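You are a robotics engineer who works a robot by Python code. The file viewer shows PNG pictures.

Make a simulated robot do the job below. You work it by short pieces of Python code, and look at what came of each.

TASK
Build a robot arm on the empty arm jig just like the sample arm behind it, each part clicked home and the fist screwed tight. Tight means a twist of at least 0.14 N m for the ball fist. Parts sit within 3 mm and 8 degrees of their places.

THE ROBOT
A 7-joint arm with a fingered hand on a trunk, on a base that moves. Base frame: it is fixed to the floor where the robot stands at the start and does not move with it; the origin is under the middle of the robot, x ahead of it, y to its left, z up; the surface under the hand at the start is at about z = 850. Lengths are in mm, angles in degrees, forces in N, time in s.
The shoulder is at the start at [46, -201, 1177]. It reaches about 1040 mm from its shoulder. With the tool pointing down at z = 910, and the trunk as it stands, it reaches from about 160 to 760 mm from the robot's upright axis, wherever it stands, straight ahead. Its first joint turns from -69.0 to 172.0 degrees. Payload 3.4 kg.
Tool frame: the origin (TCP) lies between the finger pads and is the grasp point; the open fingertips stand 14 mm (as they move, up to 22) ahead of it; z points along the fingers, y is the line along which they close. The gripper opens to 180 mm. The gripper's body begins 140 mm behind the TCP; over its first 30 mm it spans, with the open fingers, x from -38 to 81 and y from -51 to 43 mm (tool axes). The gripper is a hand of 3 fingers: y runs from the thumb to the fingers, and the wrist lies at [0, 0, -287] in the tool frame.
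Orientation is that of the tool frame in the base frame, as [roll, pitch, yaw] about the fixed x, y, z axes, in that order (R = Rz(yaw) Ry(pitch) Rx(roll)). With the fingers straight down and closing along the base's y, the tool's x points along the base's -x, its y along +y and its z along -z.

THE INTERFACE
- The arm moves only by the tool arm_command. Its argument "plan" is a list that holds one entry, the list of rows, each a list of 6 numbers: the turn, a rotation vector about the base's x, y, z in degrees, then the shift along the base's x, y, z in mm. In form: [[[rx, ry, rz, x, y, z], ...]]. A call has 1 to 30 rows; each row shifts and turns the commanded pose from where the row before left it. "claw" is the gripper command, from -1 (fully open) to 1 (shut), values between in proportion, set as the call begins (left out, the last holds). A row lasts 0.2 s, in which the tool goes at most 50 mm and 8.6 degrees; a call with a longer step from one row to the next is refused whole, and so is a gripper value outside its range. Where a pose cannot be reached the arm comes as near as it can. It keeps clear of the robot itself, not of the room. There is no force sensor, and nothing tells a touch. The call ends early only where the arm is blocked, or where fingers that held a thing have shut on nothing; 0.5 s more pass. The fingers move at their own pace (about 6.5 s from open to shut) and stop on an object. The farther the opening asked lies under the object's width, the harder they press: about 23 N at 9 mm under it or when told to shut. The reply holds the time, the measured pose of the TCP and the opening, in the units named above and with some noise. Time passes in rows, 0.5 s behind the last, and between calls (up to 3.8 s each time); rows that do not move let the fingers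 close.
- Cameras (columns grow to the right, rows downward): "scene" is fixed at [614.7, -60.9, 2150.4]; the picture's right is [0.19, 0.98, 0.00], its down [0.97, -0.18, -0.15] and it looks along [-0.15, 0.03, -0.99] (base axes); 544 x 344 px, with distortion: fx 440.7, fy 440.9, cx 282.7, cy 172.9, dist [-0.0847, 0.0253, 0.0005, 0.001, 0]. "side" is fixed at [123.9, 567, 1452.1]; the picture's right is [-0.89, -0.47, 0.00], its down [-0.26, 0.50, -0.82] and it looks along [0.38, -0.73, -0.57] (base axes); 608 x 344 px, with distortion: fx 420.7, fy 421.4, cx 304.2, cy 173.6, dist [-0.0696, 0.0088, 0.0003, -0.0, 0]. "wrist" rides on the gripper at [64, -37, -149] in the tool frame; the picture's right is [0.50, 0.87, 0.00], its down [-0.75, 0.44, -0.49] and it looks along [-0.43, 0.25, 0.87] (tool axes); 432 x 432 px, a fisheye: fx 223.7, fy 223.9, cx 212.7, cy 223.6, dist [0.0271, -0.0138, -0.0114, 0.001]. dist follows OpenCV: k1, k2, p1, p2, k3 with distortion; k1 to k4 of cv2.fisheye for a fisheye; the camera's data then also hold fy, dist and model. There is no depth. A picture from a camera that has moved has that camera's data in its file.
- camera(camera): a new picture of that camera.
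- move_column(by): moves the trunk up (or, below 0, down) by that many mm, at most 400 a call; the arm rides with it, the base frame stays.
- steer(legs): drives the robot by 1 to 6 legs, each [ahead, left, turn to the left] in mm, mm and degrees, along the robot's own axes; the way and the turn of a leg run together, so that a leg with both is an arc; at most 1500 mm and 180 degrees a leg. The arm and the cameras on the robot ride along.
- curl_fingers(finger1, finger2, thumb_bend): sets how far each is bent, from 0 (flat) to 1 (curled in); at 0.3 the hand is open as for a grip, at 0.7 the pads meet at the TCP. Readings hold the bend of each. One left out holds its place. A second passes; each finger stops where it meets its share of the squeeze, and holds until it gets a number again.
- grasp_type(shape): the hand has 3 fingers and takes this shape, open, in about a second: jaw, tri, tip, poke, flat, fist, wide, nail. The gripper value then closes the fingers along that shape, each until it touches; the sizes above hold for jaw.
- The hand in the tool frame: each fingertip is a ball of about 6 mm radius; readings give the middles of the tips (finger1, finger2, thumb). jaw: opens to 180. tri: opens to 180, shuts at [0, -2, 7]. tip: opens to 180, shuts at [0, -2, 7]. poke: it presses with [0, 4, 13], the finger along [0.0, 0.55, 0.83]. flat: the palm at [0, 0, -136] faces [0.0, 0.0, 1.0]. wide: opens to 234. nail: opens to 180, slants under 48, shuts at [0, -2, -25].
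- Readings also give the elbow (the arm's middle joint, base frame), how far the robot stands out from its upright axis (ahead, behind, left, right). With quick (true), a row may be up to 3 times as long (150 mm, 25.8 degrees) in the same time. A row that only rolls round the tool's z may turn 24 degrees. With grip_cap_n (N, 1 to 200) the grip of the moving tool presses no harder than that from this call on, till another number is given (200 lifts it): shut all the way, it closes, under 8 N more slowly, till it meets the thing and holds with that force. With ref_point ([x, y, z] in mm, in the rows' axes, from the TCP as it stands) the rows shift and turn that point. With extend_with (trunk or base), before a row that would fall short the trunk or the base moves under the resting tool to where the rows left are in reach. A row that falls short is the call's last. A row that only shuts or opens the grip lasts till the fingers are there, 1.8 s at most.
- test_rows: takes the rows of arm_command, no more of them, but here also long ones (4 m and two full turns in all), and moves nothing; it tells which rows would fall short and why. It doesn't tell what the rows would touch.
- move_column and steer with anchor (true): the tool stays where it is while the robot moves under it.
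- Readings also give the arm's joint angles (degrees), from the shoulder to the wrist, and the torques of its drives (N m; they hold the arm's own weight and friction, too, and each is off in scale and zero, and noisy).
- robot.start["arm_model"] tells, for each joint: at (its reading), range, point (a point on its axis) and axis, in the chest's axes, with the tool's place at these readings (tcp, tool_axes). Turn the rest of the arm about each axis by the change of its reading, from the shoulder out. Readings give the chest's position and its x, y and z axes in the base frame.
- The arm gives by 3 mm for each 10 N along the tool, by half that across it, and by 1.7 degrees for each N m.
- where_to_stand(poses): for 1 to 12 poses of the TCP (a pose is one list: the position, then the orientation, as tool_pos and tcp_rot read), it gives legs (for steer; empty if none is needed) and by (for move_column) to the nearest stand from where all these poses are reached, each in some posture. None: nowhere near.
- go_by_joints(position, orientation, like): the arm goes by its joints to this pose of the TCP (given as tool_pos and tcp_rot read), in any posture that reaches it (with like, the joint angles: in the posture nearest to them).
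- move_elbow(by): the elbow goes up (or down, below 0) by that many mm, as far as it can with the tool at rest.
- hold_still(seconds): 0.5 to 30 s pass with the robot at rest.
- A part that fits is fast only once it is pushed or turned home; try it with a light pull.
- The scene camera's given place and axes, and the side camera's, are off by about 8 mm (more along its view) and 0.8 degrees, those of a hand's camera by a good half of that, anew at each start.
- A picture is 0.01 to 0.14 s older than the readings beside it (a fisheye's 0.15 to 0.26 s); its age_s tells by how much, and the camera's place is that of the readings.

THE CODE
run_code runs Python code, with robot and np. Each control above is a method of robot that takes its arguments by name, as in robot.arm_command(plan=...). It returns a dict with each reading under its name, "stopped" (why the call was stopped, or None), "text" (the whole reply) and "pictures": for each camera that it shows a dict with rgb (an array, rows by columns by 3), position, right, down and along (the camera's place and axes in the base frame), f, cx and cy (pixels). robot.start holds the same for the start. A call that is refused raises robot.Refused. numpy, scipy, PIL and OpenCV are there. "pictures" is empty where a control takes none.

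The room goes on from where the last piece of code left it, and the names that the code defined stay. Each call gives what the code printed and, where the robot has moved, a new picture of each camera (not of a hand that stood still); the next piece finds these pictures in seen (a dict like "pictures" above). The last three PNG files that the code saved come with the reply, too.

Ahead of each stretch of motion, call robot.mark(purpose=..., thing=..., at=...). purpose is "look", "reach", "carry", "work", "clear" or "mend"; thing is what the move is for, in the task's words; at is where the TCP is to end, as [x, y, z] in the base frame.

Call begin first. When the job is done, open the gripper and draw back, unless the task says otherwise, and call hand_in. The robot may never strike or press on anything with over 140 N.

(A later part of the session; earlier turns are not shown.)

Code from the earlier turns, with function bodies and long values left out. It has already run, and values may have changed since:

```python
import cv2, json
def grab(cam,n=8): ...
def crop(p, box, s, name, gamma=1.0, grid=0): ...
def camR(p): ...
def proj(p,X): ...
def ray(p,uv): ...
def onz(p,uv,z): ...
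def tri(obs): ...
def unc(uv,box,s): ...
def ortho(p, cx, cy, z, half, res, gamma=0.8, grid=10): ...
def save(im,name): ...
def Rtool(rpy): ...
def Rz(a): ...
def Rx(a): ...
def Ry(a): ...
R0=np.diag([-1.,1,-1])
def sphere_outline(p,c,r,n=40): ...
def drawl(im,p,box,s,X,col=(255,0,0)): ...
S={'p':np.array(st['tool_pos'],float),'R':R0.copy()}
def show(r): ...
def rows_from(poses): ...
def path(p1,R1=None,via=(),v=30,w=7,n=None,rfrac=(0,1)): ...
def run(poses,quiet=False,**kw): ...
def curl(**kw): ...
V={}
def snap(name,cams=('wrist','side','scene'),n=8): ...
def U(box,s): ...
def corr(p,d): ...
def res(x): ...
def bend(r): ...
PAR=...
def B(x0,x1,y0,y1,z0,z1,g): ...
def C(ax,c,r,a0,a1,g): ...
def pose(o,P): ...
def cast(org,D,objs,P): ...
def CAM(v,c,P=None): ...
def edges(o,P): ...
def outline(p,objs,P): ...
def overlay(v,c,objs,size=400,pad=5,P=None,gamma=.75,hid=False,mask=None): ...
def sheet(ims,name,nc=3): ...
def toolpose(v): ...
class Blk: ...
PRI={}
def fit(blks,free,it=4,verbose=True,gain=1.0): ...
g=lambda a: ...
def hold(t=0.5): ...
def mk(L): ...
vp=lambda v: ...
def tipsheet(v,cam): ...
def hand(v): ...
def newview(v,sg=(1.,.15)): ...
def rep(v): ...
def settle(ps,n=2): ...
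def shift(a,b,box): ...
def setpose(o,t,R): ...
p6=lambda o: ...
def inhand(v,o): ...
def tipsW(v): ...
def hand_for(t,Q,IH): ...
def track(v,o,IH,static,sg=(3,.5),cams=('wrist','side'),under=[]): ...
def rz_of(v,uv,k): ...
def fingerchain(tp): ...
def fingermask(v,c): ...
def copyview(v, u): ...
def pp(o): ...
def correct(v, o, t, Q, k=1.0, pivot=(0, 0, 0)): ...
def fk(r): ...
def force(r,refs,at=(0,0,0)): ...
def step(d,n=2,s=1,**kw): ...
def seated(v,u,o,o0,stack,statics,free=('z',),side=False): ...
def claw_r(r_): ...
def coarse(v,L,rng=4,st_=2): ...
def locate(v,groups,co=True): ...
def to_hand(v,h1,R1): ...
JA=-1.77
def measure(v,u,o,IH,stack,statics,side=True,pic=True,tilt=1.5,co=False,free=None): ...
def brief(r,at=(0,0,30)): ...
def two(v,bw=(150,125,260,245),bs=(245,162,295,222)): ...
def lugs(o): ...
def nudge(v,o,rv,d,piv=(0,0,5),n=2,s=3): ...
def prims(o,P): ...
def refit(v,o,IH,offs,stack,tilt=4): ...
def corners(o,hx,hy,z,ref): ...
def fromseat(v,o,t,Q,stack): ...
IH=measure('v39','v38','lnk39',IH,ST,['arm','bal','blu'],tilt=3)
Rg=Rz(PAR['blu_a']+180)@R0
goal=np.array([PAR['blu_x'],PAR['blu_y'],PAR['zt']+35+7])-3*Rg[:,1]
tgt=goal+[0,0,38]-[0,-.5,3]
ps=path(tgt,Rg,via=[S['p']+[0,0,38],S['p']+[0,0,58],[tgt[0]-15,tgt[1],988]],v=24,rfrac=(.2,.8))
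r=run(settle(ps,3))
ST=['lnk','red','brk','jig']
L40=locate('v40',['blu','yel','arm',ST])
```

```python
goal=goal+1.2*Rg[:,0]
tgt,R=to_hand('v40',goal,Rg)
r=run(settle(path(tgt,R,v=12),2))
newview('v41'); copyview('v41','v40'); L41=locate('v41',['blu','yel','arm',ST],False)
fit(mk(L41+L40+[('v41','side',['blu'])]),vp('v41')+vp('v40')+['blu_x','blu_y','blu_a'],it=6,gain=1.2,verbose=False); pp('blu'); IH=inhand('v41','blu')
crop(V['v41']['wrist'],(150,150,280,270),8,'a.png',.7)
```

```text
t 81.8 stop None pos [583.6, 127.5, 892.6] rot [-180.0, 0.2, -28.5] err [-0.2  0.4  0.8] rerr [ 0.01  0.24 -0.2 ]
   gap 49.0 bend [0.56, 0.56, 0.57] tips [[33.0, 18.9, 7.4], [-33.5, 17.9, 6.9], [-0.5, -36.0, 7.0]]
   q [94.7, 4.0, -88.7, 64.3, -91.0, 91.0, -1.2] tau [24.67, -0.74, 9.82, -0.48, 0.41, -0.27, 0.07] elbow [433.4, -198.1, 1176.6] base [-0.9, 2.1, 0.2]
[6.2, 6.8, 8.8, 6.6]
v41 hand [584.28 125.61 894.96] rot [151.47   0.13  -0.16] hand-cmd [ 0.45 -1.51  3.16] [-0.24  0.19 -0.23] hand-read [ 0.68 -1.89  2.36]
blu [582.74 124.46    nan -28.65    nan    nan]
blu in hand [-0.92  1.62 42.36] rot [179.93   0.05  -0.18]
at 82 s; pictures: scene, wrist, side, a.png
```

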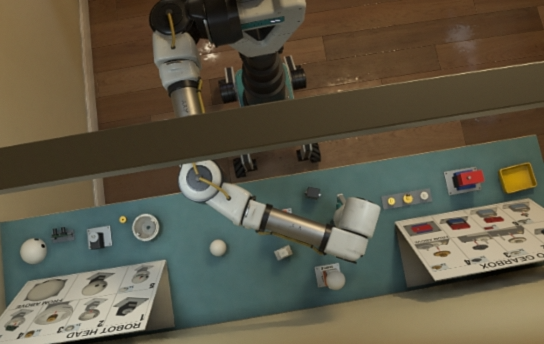

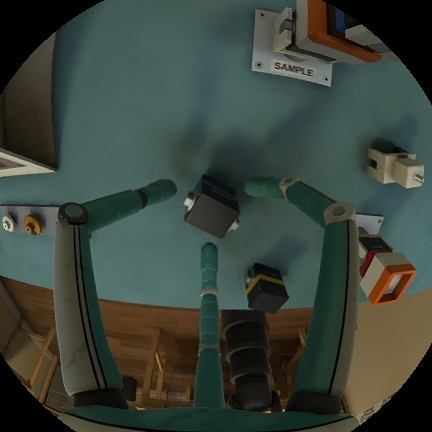

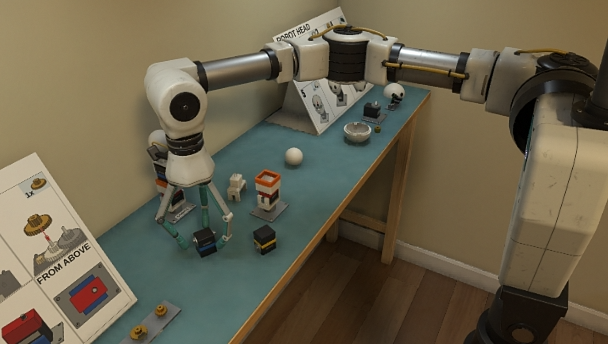

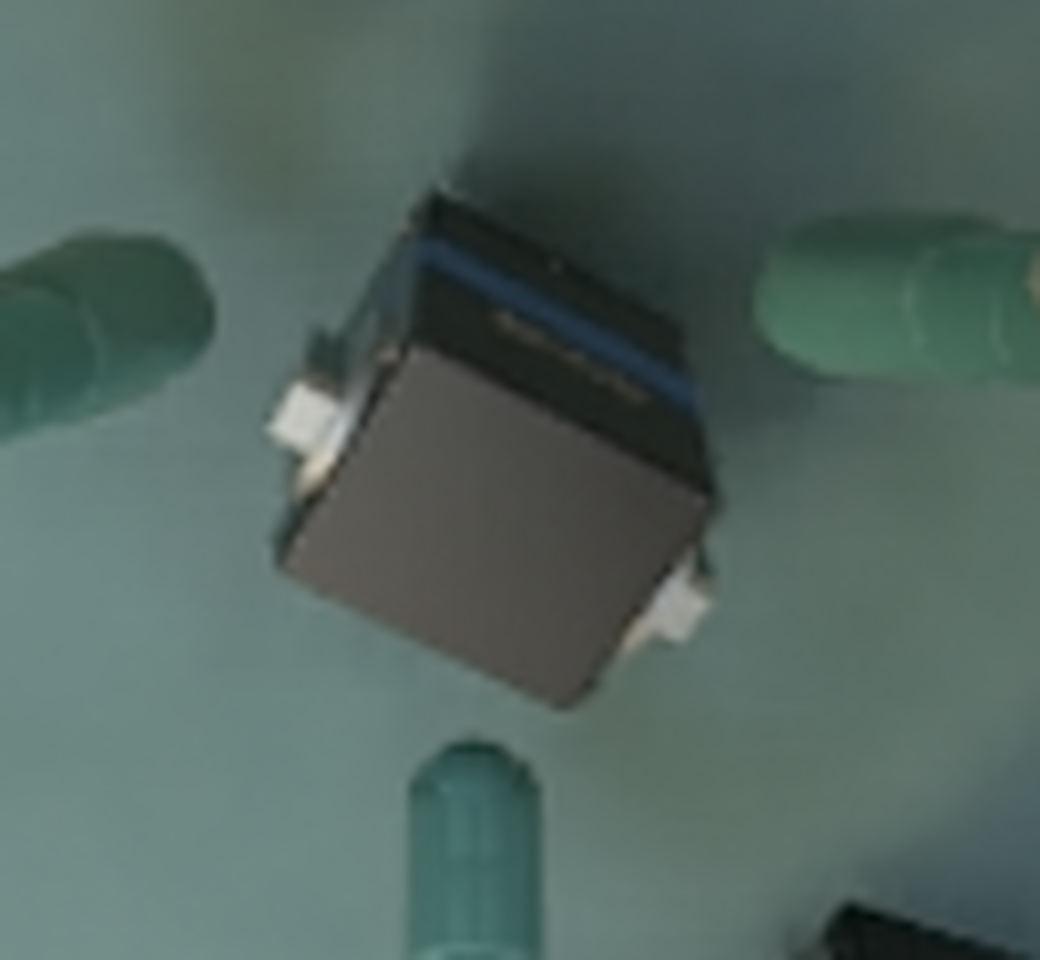

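```python
r=curl(finger1=0.8,finger2=0.8,thumb_bend=bend(27))
r=curl(thumb_bend=bend(20))
IH=measure('v42','v41','blu42',IH,[],['yel','arm'],tilt=3)
crop(V['v42']['wrist'],(150,150,280,270),8,'a.png',.7)
```

```text
t 83.2 stop None pos [583.8, 127.5, 892.8] rot [-179.9, 0.1, -28.5] err [-0.   0.4  1. ] rerr [ 0.06  0.1  -0.2 ]
   gap 26.3 bend [0.64, 0.64, 0.61] tips [[18.1, 8.2, 4.4], [-17.7, 8.7, 4.1], [-0.5, -29.4, 7.9]]
   q [94.7, 4.0, -88.7, 64.3, -91.0, 91.0, -1.2] tau [25.12, 0.32, 10.25, -1.78, 0.43, -0.12, -0.04] elbow [432.6, -197.7, 1180.3] base [-0.9, 2.1, 0.2]
t 84.0 stop None pos [583.8, 127.5, 892.9] rot [-179.9, 0.1, -28.5] err [-0.   0.4  1.1] rerr [ 0.06  0.1  -0.2 ]
   gap 24.1 bend [0.64, 0.64, 0.64] tips [[17.7, 12.2, 5.0], [-17.8, 11.9, 5.3], [-0.3, -23.2, 8.1]]
   q [94.7, 4.1, -88.6, 64.3, -91.0, 91.0, -1.2] tau [23.48, 0.01, 9.43, -1.99, 0.47, -0.02, 0.04] elbow [432.6, -197.7, 1180.3] base [-0.9, 2.1, 0.2]
predicted blu42 [583.12 125.   852.89 -28.54   0.12  -0.32]
rms [6.7, 8.7, 6.6, 8.2]
v42 hand [584.49 125.9  895.32] rot [151.53  -0.22   0.06] hand-cmd [ 0.66 -1.22  3.52] [-0.02 -0.16 -0.16] hand-read [ 0.69 -1.6   2.42]
blu42 [582.52 123.28 853.1  -28.27  -1.19  -0.7 ]
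blu42 in hand [-0.61  3.35 42.21] rot [-179.81    1.02    0.87]
at 84 s; pictures: scene, wrist, side, b.png, a.png
```

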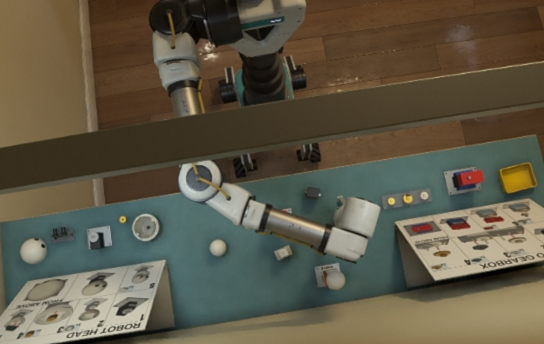

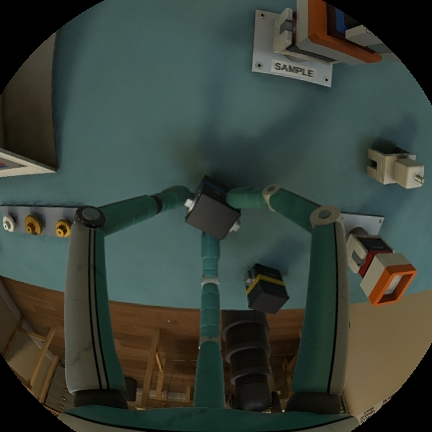

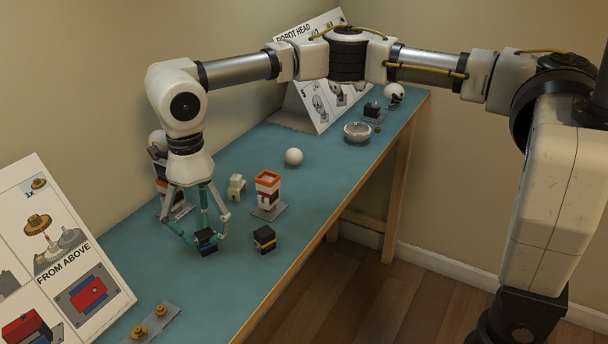

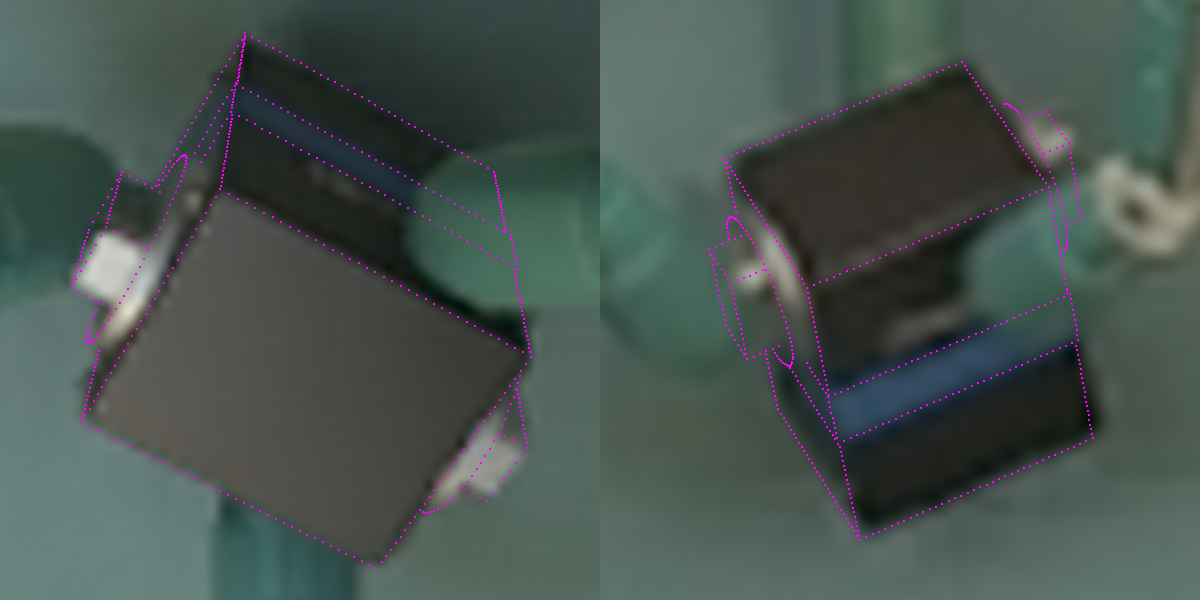

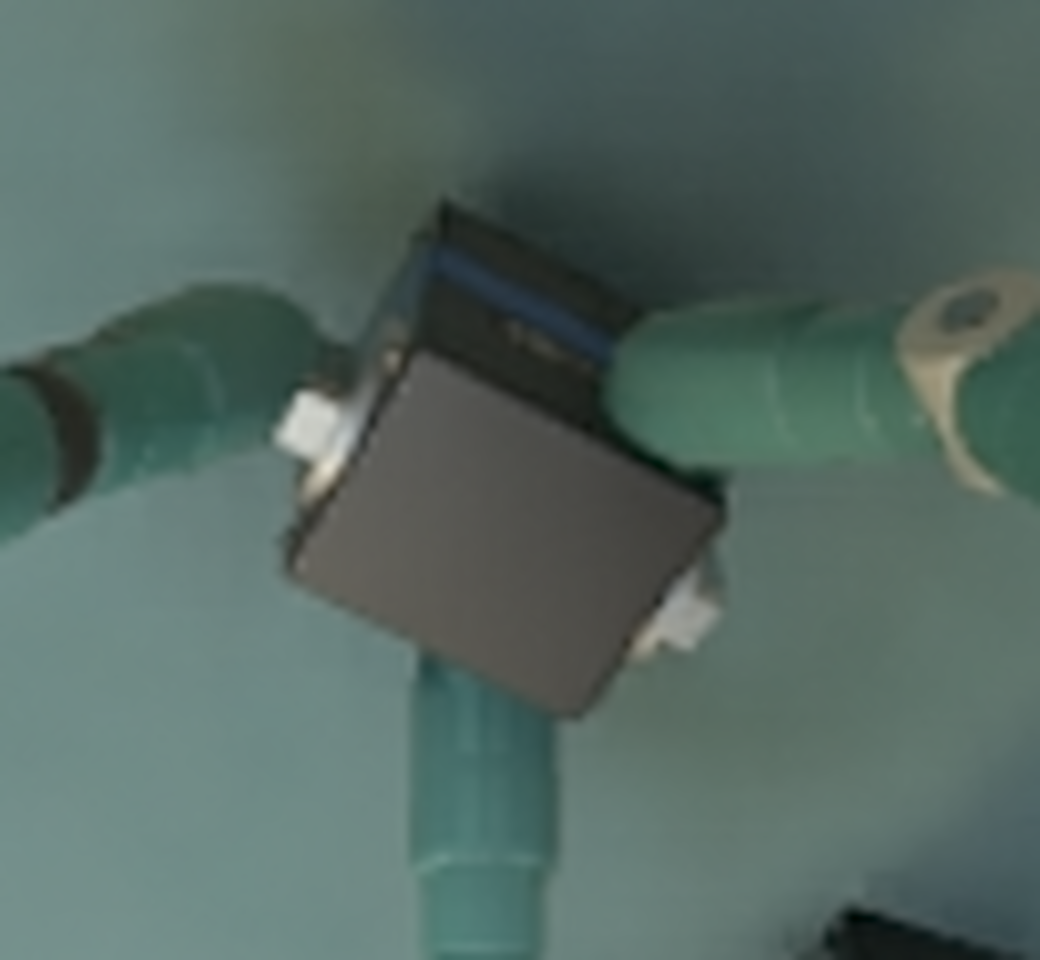

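```python
LX=np.array([539.75,-43.15])
h,R=hand_for([*LX,952.5],Rz(JA-89.8),IH); print(h)
tgt=h-[1,0.6,3.1]
robot.mark(purpose='carry',thing='blue servo',at=(h-[0,0,19]).tolist())
ps=path(tgt,R,via=[S['p']+[-3,0,70],S['p']+[-15,-30,130],tgt+[0,0,30]],v=24,rfrac=(.25,.9))
print('camera to sample ball',min(np.linalg.norm(p+Q@[70,-41,-160]-[722,60,1033]) for p,Q in ps),len(ps))
r=run(settle(ps,3))
IH42=IH
IH=measure('v43','v33','blu43',IH,ST,['arm','bal'],co=True,tilt=3)
IH=refit('v43','blu43',IH42,[(0,0,0),(0,3,0),(0,-3,0)],ST); two('v43',(160,135,270,255),(241,148,291,208))
```

```text
[542.42 -44.59 994.74]
camera to sample ball 94.44757336120364 16
t 87.9 stop None pos [541.4, -41.9, 991.1] rot [-179.4, 1.0, -91.7] err [-0.   3.3 -0.5] rerr [-0.01  0.27  0.07]
   gap 23.7 bend [0.64, 0.64, 0.64] tips [[17.7, 12.2, 5.0], [-17.8, 11.9, 5.3], [-0.1, -22.0, 8.2]]
   q [101.5, 30.0, -83.8, 90.0, -84.6, 98.3, 62.5] tau [22.5, -0.88, 10.95, -2.75, 0.57, -0.23, -0.04] elbow [392.6, -365.5, 1219.9] base [-0.9, 2.1, 0.2]
predicted blu43 [540.03 -42.35 951.15 -91.67  -0.09   0.16]
rms [4.7, 4.8, 7.1, 6.3]
v43 hand [542.91 -44.44 994.04] rot [88.21 -0.58  1.15] hand-cmd [1.49 0.76 2.41] [ 0.16  0.32 -0.03] hand-read [ 1.51 -2.54  2.94]
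blu43 [538.56 -43.49 950.5  -92.49  -1.06  -0.59]
blu43 in hand [ 0.08  4.79 43.5 ] rot [179.32   2.21  -0.07]
rms [4.7, 4.8, 7.1, 6.3] (0, 3, 0)
v43 hand [543.04 -44.37 994.04] rot [88.2  -0.52  1.12] hand-cmd [1.62 0.83 2.41] [ 0.13  0.38 -0.03] hand-read [ 1.64 -2.47  2.94]
blu43 [538.2  -43.17 950.43 -92.4   -0.82   0.05]
blu43 in hand [-0.18  5.24 43.58] rot [179.4    1.96   0.51]
at 88 s; pictures: scene, wrist, side, b.png, a.png
```

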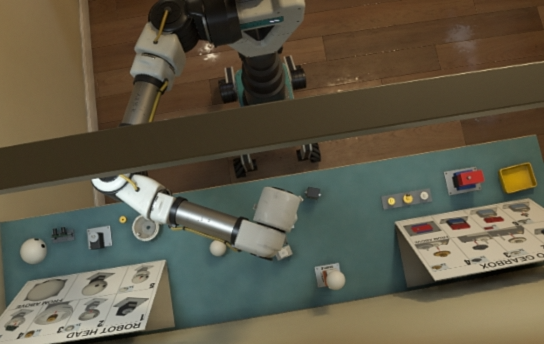

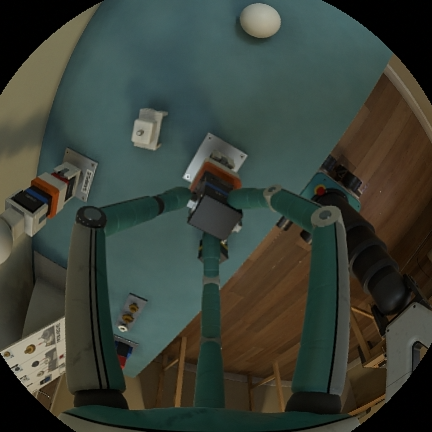

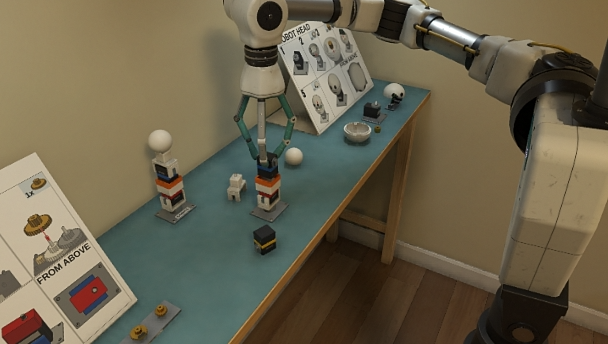

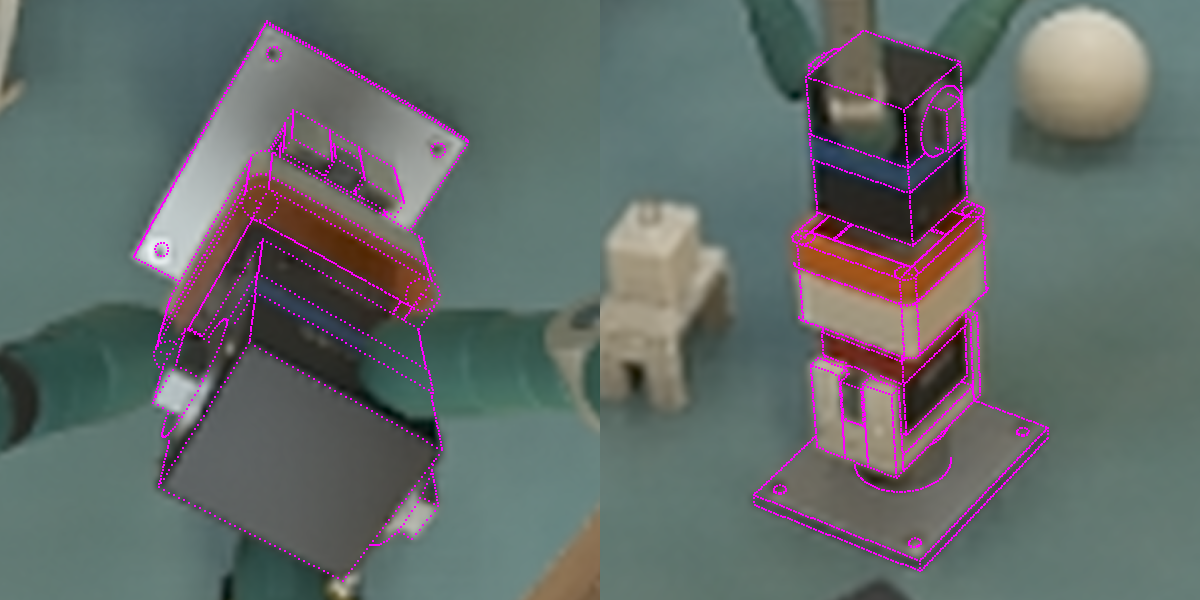

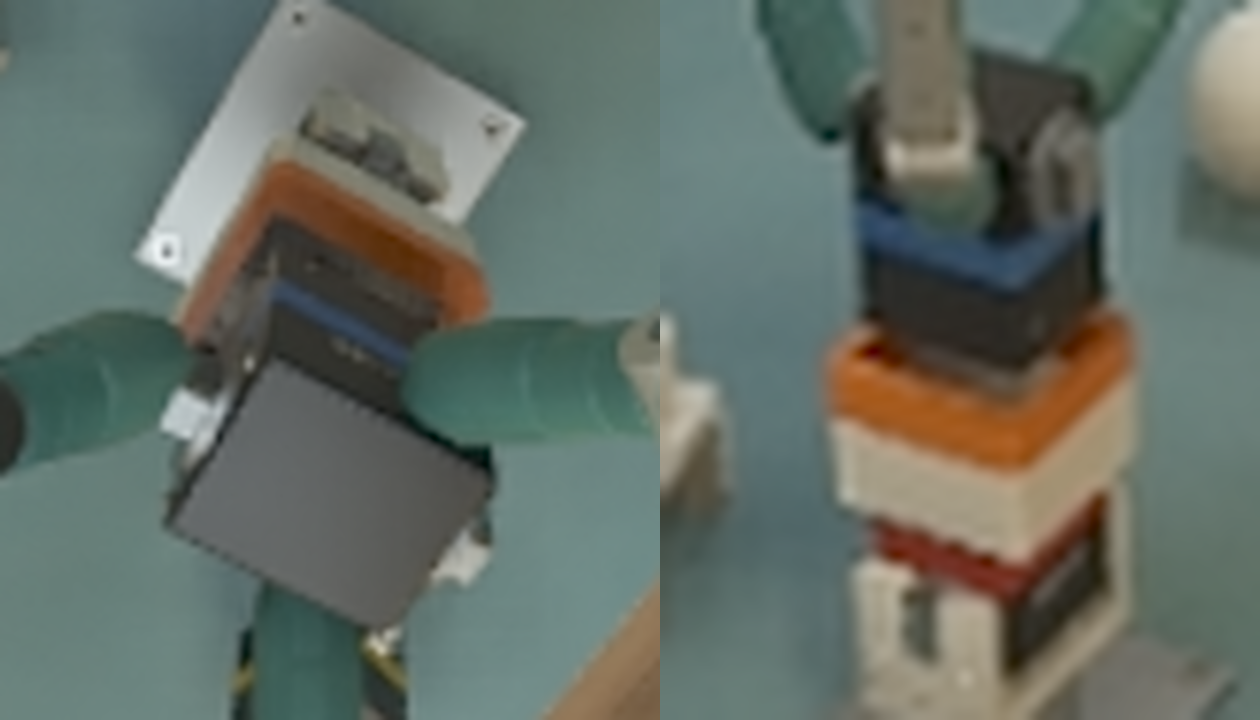

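```python
fit(mk([('v40','side',ST),('v41','side',ST),('v40','wrist',ST)]+V['v39']['L']+V['v43']['L']),p6('lnk')+p6('blu43')+vp('v43'),it=8,gain=1.2,verbose=False); pp('lnk'); pp('blu43')
LX=(pose('lnk',PAR)[0][:2]+[539.66,-43.2])/2; LA_=(PAR['lnk_a']+88.6)/2; setpose('lnk',[*LX,915.8],Rz(LA_)); print(LX,LA_)
IH=inhand('v43','blu43')
tgt,R=correct('v43','blu43',[*LX,945.3],Rz(LA_-180),0.8)
r=run(settle(path(tgt,R,n=3),3))
IH=measure('v44','v43','blu44',IH,ST,['arm','bal'],tilt=2); two('v44',(160,135,270,255),(241,148,291,208))
corners('blu44',13.7,16.2,0,(np.array([*LX,943.1]),Rz(LA_-180)))
```

```text
lnk [539.93 -43.1  915.93  88.54  -0.36   0.07]
blu43 [538.2  -43.15 950.56 -92.37  -1.     0.23]
[539.79 -43.15] 88.56973313894656
blu43 in hand [-0.02  5.31 43.34] rot [179.43   2.05   0.66]
shift [ 1.48 -0.54 -5.26] turn [ 0.8  -0.18  0.75]
t 89.2 stop None pos [541.7, -44.4, 986.7] rot [-179.3, 1.5, -91.2] err [-1.2  1.3  0.3] rerr [-0.31  0.33 -0.18]
   gap 23.7 bend [0.64, 0.64, 0.64] tips [[17.7, 12.2, 5.0], [-17.8, 11.9, 5.3], [-0.1, -22.0, 8.2]]
   q [100.9, 30.6, -83.8, 90.3, -84.9, 97.6, 61.6] tau [21.85, -0.87, 11.15, -2.51, 0.49, -0.34, 0.02] elbow [389.3, -368.6, 1216.0] base [-0.9, 2.1, 0.2]
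predicted blu44 [539.81 -44.88 946.06 -91.83  -0.23   0.25]
rms [5.0, 4.8, 7.2, 6.4]
v44 hand [544.76 -46.32 989.32] rot [88.75 -0.44  1.77] hand-cmd [ 1.85 -0.59  2.94] [-0.03  0.62 -0.22] hand-read [ 3.06 -1.92  2.62]
blu44 [539.49 -44.7  945.35 -91.74  -0.4    0.46]
blu44 in hand [-0.14  5.61 43.95] rot [179.49   2.18   0.85]
corner errors (base) [[-0.4, -1.6, 2.2], [-0.4, -1.5, 2.5], [-0.2, -1.6, 2.0], [-0.2, -1.5, 2.3]]
at 89 s; pictures: scene, wrist, side, b.png, a.png
```

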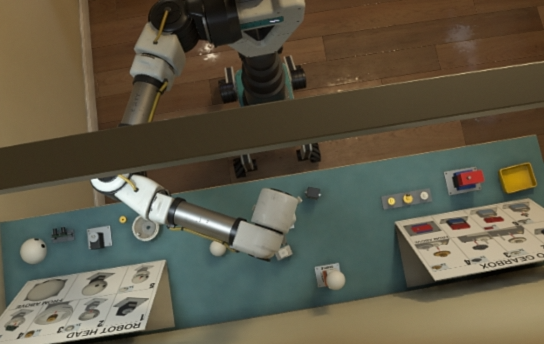

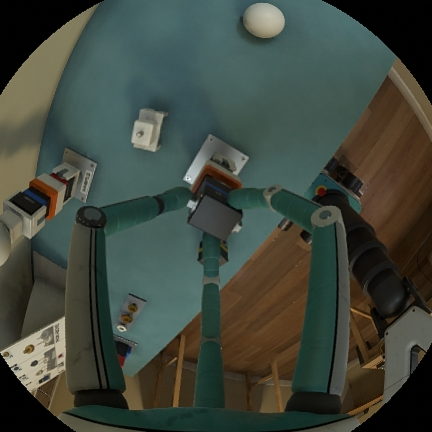

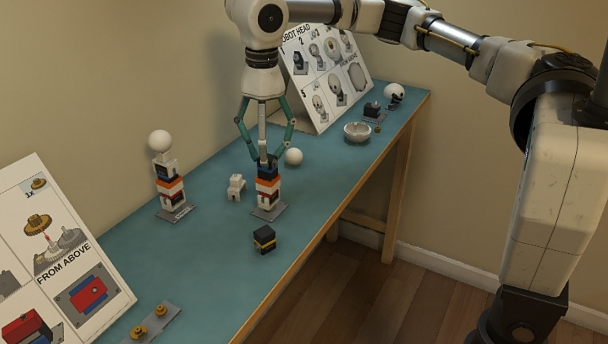

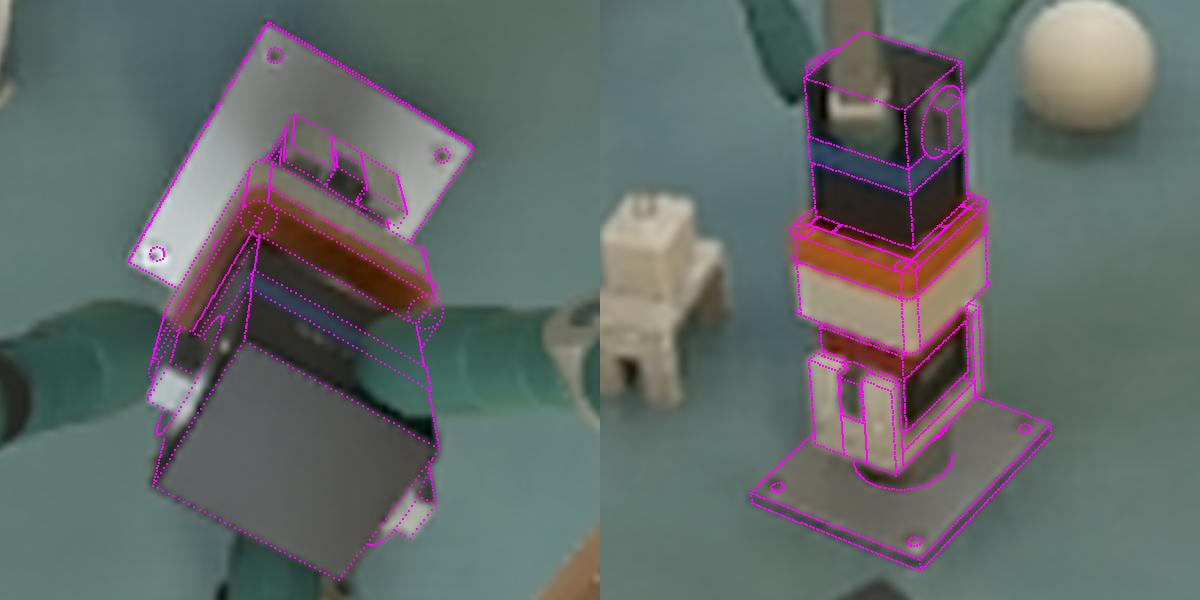

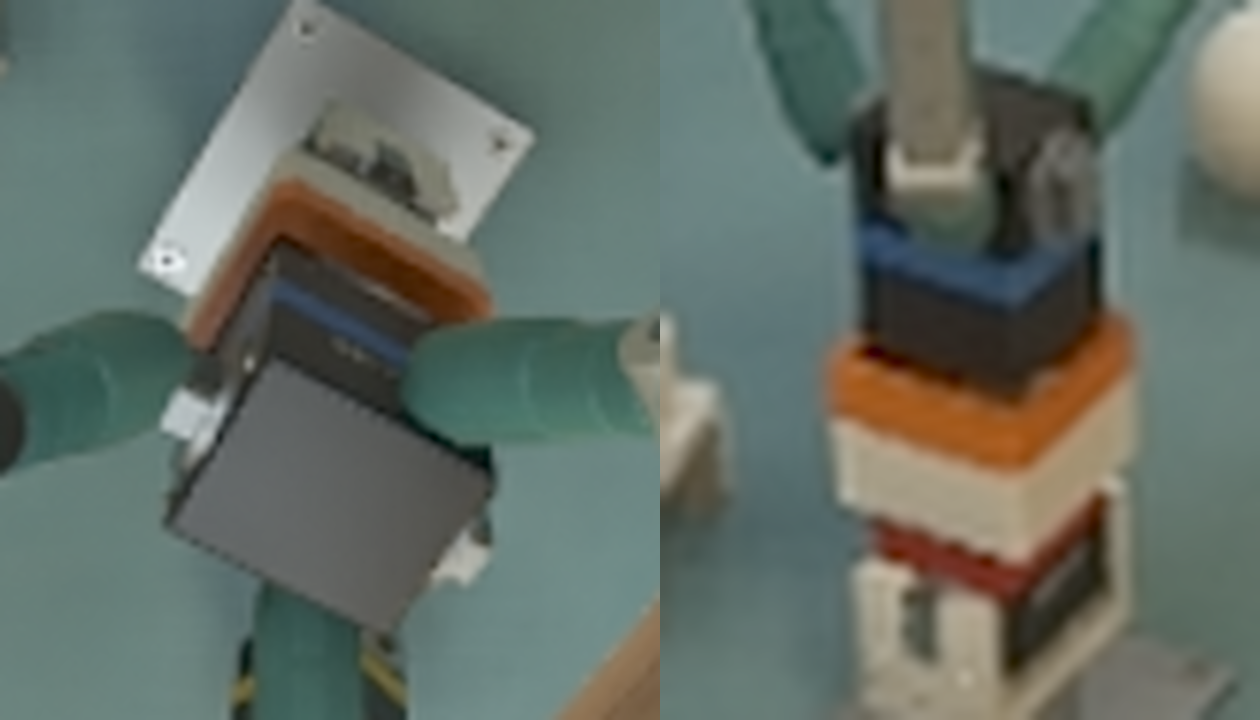

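```python
REF=[V['v43']['r'],V['v44']['r']]
robot.mark(purpose='work',thing='blue servo',at=[544,-44.6,976])
r=step([0.3,1.55,-0.9],n=2,s=2)
IH=measure('v45','v44','blu45',IH,ST,['arm','bal'],tilt=2)
e=pose('blu45',PAR)[0][:2]-LX; print(e)
if np.abs(e).max()<0.9:
    p=S['p'].copy(); d=np.r_[-e,0]
    r=run(settle([(p+d+[0,0,z],S['R']) for z in (-.5,-2,-3.3,-4.6)],2),quiet=True); brief(r)
    IH=measure('v46','v45','blu46',IH,ST,['arm','bal'],tilt=2)
```

```text
t 90.6 cmd [543.2  -44.18 985.47] pos [542.6, -42.8, 985.6] err [-0.6  1.4  0.1] F [-0.3 -0.2  0.6] tips [[17.7, 12.2, 5.0], [-17.8, 11.9, 5.3], [-0.1, -22.0, 8.2]] None
predicted blu45 [539.59 -43.34 944.54 -91.69   0.14   0.2 ]
rms [5.0, 4.5, 7.1, 6.5]
v45 hand [544.1  -45.44 988.4 ] rot [88.82 -0.99  2.33] hand-cmd [ 0.89 -1.26  2.93] [ 0.53  0.08 -0.18] hand-read [ 1.5  -2.64  2.8 ]
blu45 [539.75 -42.53 944.86 -91.57   1.43  -0.7 ]
blu45 in hand [-1.02  5.12 43.54] rot [179.64   0.91   0.27]
[-0.04  0.61]
t 91.8 cmd [543.25 -44.79 980.87] pos [543.2, -43.1, 983.3] err [-0.   1.7  2.4] F [ 0.9 -0.5  2.8] tips [[17.7, 12.2, 5.0], [-17.8, 11.9, 5.3], [-0.1, -22.0, 8.2]] None
predicted blu46 [539.87 -43.   943.29 -91.57   1.63  -0.45]
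rms [5.2, 4.3, 7.0, 6.3]
v46 hand [544.3  -45.76 986.4 ] rot [88.78 -0.84  2.44] hand-cmd [ 1.05 -0.97  5.53] [ 0.64  0.22 -0.21] hand-read [ 1.1  -2.66  3.1 ]
blu46 [539.38 -43.2  942.45 -91.28   0.56  -0.02]
blu46 in hand [-0.58  5.58 43.94] rot [179.95   1.89   0.78]
at 92 s; pictures: scene, wrist, side, b.png
```

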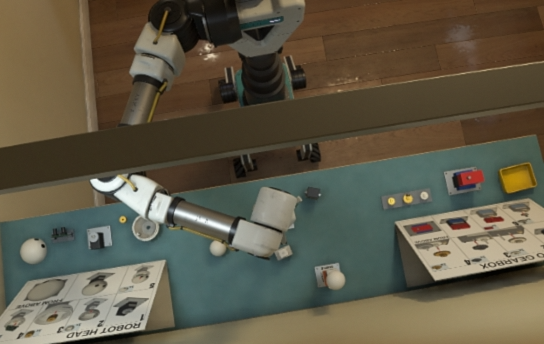

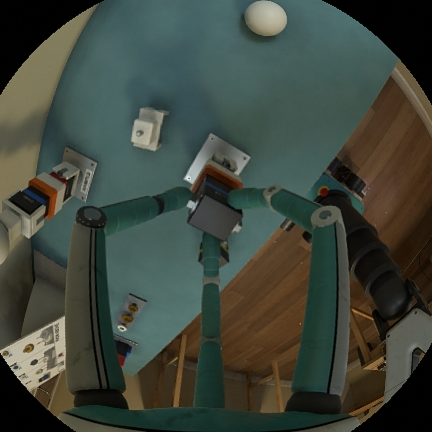

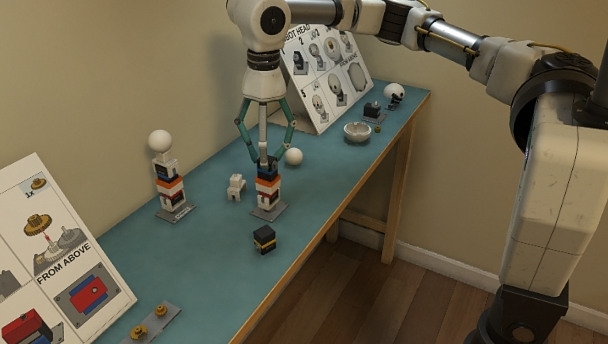

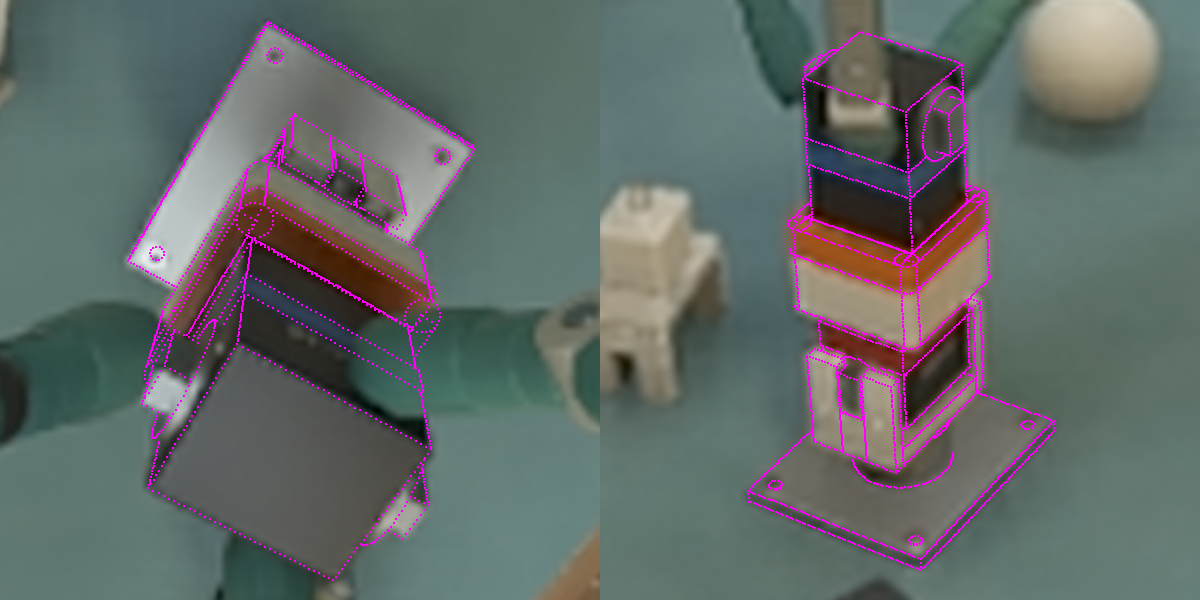

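```python
def mshift(va,vb,poly):
    f=lambda v: cv2.cvtColor(V[v]['wrist']['rgbf'].astype(np.float32),cv2.COLOR_RGB2GRAY)
    m=np.zeros((432,432),np.uint8); cv2.fillConvexPoly(m,np.array(poly,np.int32),1)
    cc,M=cv2.findTransformECC(f(va),f(vb),np.eye(2,3,dtype=np.float32),cv2.MOTION_TRANSLATION,(3,100,1e-6),m,1); return np.round(M[:,2],2),round(cc,3)
sq=lambda x,y,h:[(x-h,y-h),(x+h,y-h),(x+h,y+h),(x-h,y+h)]
for a,b in [('v43','v44'),('v44','v45'),('v45','v46')]:
    print(a,b,'lug-',mshift(a,b,sq(190,204,6)),'lug+',mshift(a,b,sq(238,229,6)),'corner',mshift(a,b,sq(226,238,6)),'band',mshift(a,b,sq(211,186,5)))
for v in ['v43','v44','v45','v46']: print(V[v]['r']['joint torques'])
for v in ['v44','v45','v46']:
    o='blu'+v[1:]; h,R=hand(v); setpose(o,h+R@IH[0],R@IH[1])
    for n in p6(o): PRI.pop(n,None)
    fit(mk([a+(5,) for a in V[v]['L']]),vp(v)+p6(o),it=8,gain=1.2,verbose=False); pp(o); inhand(v,o)
sheet([crop(V[v]['wrist'],(180,155,255,245),8,None,.6) for v in ['v45','v46']],'a.png',2)
sheet([crop(V[v]['side'],(250,158,285,193),16,None,.6) for v in ['v45','v46']],'b.png',2)
```

```text
Traceback (most recent call last):
  File "code65", line 8, in <module>
    print(a,b,'lug-',mshift(a,b,sq(190,204,6)),'lug+',mshift(a,b,sq(238,229,6)),'corner',mshift(a,b,sq(226,238,6)),'band',mshift(a,b,sq(211,186,5)))
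                                                                                         ~~~~~~^^^^^^^^^^^^^^^^^^^
  File "code65", line 5, in mshift
    cc,M=cv2.findTransformECC(f(va),f(vb),np.eye(2,3,dtype=np.float32),cv2.MOTION_TRANSLATION,(3,100,1e-6),m,1); return np.round(M[:,2],2),round(cc,3)
         ~~~~~~~~~~~~~~~~~~~~^^^^^^^^^^^^^^^^^^^^^^^^^^^^^^^^^^^^^^^^^^^^^^^^^^^^^^^^^^^^^^^^^^^^^^^^^^^^^^^^^^
cv2.error: OpenCV(4.12.0) /io/opencv/modules/video/src/ecc.cpp:589: error: (-7:Iterations do not converge) The algorithm stopped before its convergence. The correlation is going to be minimized. Images may be uncorrelated or non-overlapped in function 'findTransformECC'
at 92 s; pictures: none, as the robot has not moved
```

```python
def ms(*a):
    try: return mshift(*a)
    except Exception: return None
for a,b in [('v43','v44'),('v44','v45'),('v45','v46')]:
    print(a,b,'lug-',ms(a,b,sq(190,204,6)),'lug+',ms(a,b,sq(238,229,6)),'band',ms(a,b,sq(211,186,5)))
for v in ['v43','v44','v45','v46']: print(V[v]['r']['joint torques'])
for v in ['v44','v45','v46']:
    o='blu'+v[1:]; h,R=hand(v); setpose(o,h+R@IH[0],R@IH[1])
    for n in p6(o): PRI.pop(n,None)
    fit(mk([a+(5,) for a in V[v]['L']]),vp(v)+p6(o),it=8,gain=1.2,verbose=False); pp(o); inhand(v,o)
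sheet([crop(V[v]['wrist'],(180,155,255,245),8,None,.6) for v in ['v45','v46']],'a.png',2)
sheet([crop(V[v]['side'],(250,158,285,193),16,None,.6) for v in ['v45','v46']],'b.png',2)
```

```text
v43 v44 lug- (array([0.  , 0.02], dtype=float32), 0.999) lug+ (array([-0.02,  0.05], dtype=float32), 0.998) band (array([-0.6 , -0.32], dtype=float32), 0.988)
v44 v45 lug- (array([ 0.01, -0.03], dtype=float32), 1.0) lug+ (array([-0.07, -0.04], dtype=float32), 0.995) band (array([2.99, 1.62], dtype=float32), 0.981)
v45 v46 lug- (array([-0.13,  0.29], dtype=float32), 0.991) lug+ (array([-0.01,  0.05], dtype=float32), 0.994) band (array([-2.1 , -1.37], dtype=float32), 0.845)
[22.5, -0.88, 10.95, -2.75, 0.57, -0.23, -0.04]
[21.85, -0.87, 11.15, -2.51, 0.49, -0.34, 0.02]
[22.38, -1.53, 10.66, -2.75, 0.44, -0.35, -0.07]
[20.78, -2.0, 9.64, -2.94, 0.69, -0.24, -0.03]
blu44 [539.55 -44.74 945.6  -91.81  -0.29   0.22]
blu44 in hand [-0.14  5.45 43.77] rot [179.43   2.1    0.68]
blu45 [539.61 -42.49 944.63 -91.41   1.38  -0.45]
blu45 in hand [-1.03  5.28 43.71] rot [179.78   0.95   0.5 ]
blu46 [539.75 -44.18 942.41 -91.58  -0.88  -0.52]
blu46 in hand [ 0.63  5.13 43.52] rot [179.68   3.16   0.32]
at 92 s; pictures: a.png, b.png
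```

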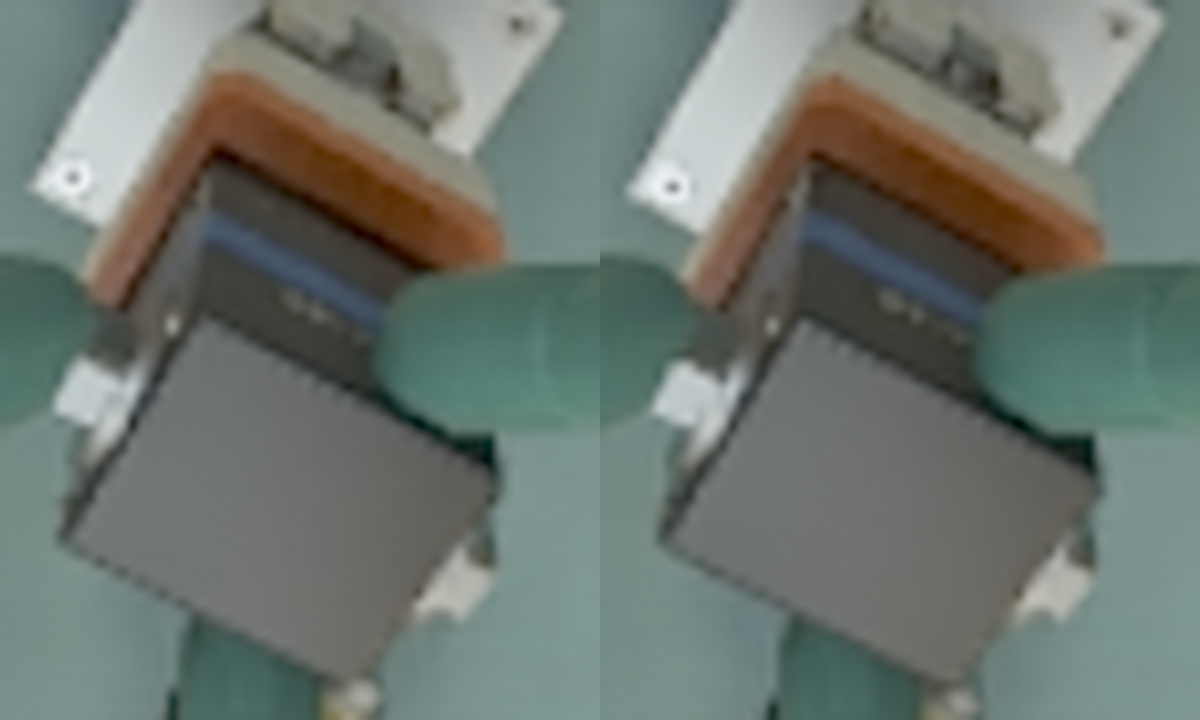

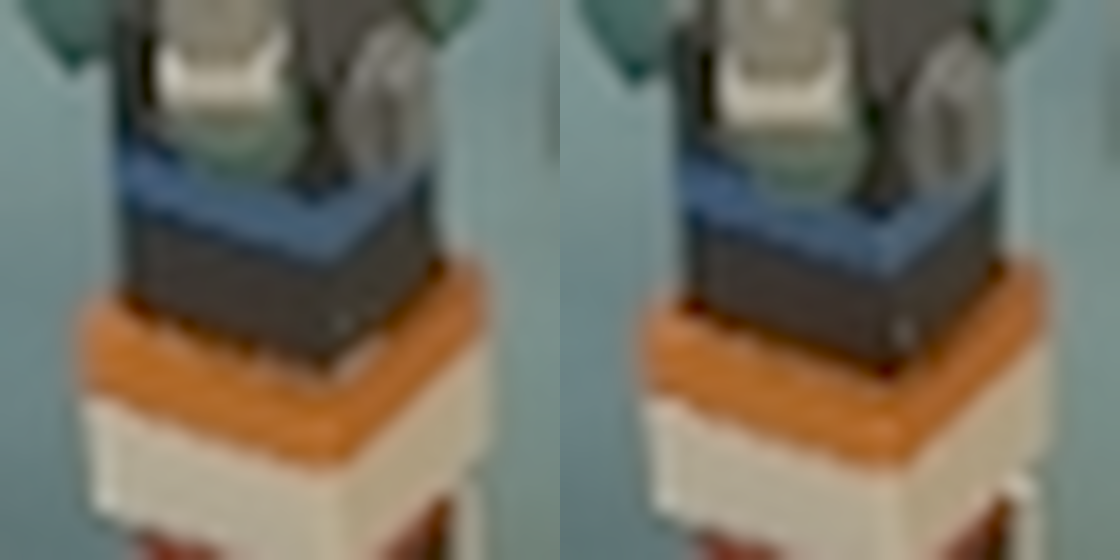

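```python
p=S['p'].copy(); R=S['R']
r=run(settle([(p+[0.1,0.4,1.6],R),(p+[0.15,0.8,1.8],R),(p+[0.15,0.8,.5],R),(p+[0.15,0.8,-1],R)],2),quiet=True); brief(r); print(r['joint torques'])
IH=inhand('v44','blu44')
IH47=measure('v47','v46','blu47',IH,ST,['arm','bal'],tilt=1)
```

```text
t 93.1 cmd [543.4  -43.99 979.87] pos [543.6, -43.1, 980.8] err [0.2 0.9 0.9] F [-0.1 -0.8  0. ] tips [[17.7, 12.2, 5.0], [-17.8, 11.9, 5.3], [0.7, -21.0, 8.3]] None
[22.34, -1.2, 11.48, -1.71, 0.58, -0.52, -0.2]
blu44 in hand [-0.14  5.45 43.77] rot [179.43   2.1    0.68]
predicted blu47 [540.19 -43.4  941.17 -91.82   0.18  -0.19]
rms [5.2, 4.5, 7.1, 6.4]
v47 hand [545.13 -45.51 985.07] rot [88.76 -0.81  2.3 ] hand-cmd [ 1.73 -1.51  5.2 ] [ 0.5   0.26 -0.22] hand-read [ 1.53 -2.41  4.27]
blu47 [539.72 -44.21 940.25 -91.52  -1.28  -0.35]
blu47 in hand [ 0.63  6.03 44.76] rot [179.74   3.59   0.38]
at 93 s; pictures: scene, wrist, side, b.png
```

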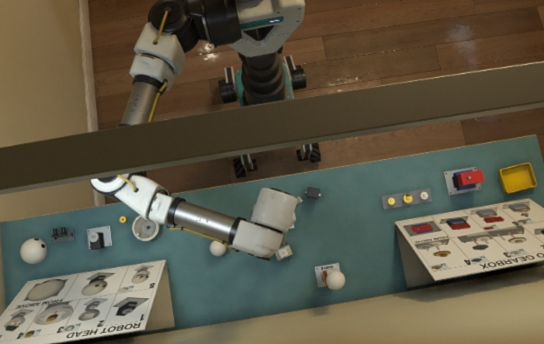

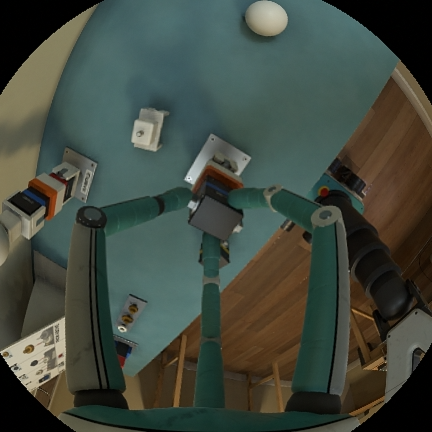

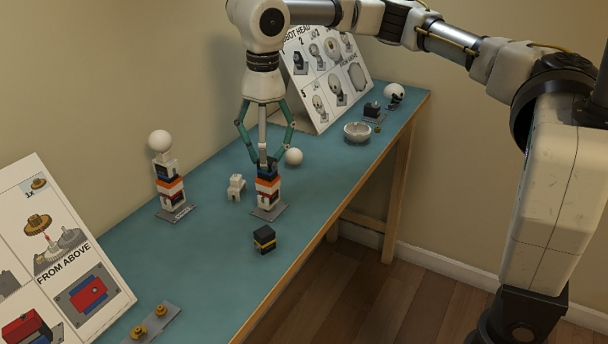

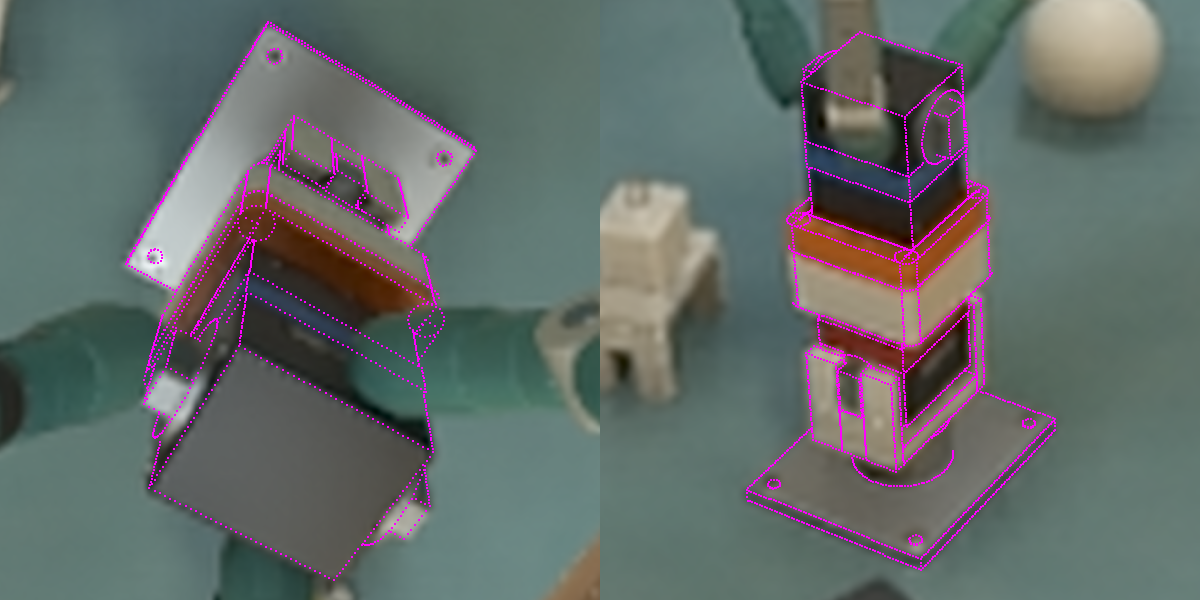

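```python
r=step([0,0,-8],n=3,s=0)
for k in range(3):
    r=step([0,0,-2.2],n=1,s=0)
    if force(r,REF)[2]>11: break
IH=measure('v48','v47','blu48',IH,ST,['arm','bal'],tilt=2)
IH=fromseat('v48','blu48',[*LX,933.6],Rz(LA_-180),ST); two('v48',(160,135,270,255),(241,148,291,208))
```

```text
t 94.0 cmd [543.4  -43.99 971.87] pos [543.4, -43.0, 975.2] err [0.  1.  3.3] F [ 0.5 -1.1  5. ] tips [[17.7, 12.2, 5.0], [-17.8, 11.9, 5.3], [0.7, -21.0, 8.3]] None
t 94.6 cmd [543.4  -43.99 969.67] pos [542.2, -43.4, 974.3] err [-1.2  0.6  4.6] F [ 1.7 -1.2  7.8] tips [[17.7, 11.2, 5.4], [-18.1, 12.1, 3.9], [0.7, -21.0, 8.3]] None
t 94.9 cmd [543.4  -43.99 967.47] pos [542.2, -43.3, 973.9] err [-1.2  0.7  6.4] F [ 1.7 -1.7  9.7] tips [[18.2, 11.2, 4.3], [-18.1, 12.1, 3.9], [0.7, -21.0, 8.3]] None
t 95.5 cmd [543.4  -43.99 965.27] pos [544.7, -42.8, 971.9] err [1.3 1.2 6.6] F [ 2.3 -1.6 12. ] tips [[18.2, 11.2, 4.3], [-18.7, 10.7, 4.2], [0.7, -21.0, 8.3]] None
predicted blu48 [541.09 -43.26 931.95 -91.82   0.43  -0.31]
rms [5.1, 4.3, 7.0, 6.6]
v48 hand [545.78 -45.28 975.47] rot [88.73 -1.07  2.45] hand-cmd [ 2.39 -1.28 10.19] [ 0.65 -0.   -0.26] hand-read [ 1.08 -2.48  3.57]
blu48 [540.35 -44.49 932.62 -91.32  -2.16  -0.63]
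blu48 in hand [ 1.19  6.21 42.73] rot [179.99   4.62   0.34]
rms [5.1, 4.3, 6.9, 6.6] (0, 0, -2)
v48 hand [545.62 -45.28 975.46] rot [88.73 -1.17  2.46] hand-cmd [ 2.22 -1.29 10.19] [ 0.66 -0.1  -0.26] hand-read [ 0.92 -2.48  3.56]
blu48 [540.62 -44.52 933.01 -91.6   -2.01  -1.15]
blu48 in hand [ 1.18  5.84 42.33] rot [179.74   4.47  -0.08]
at 96 s; pictures: scene, wrist, side, b.png, a.png
```

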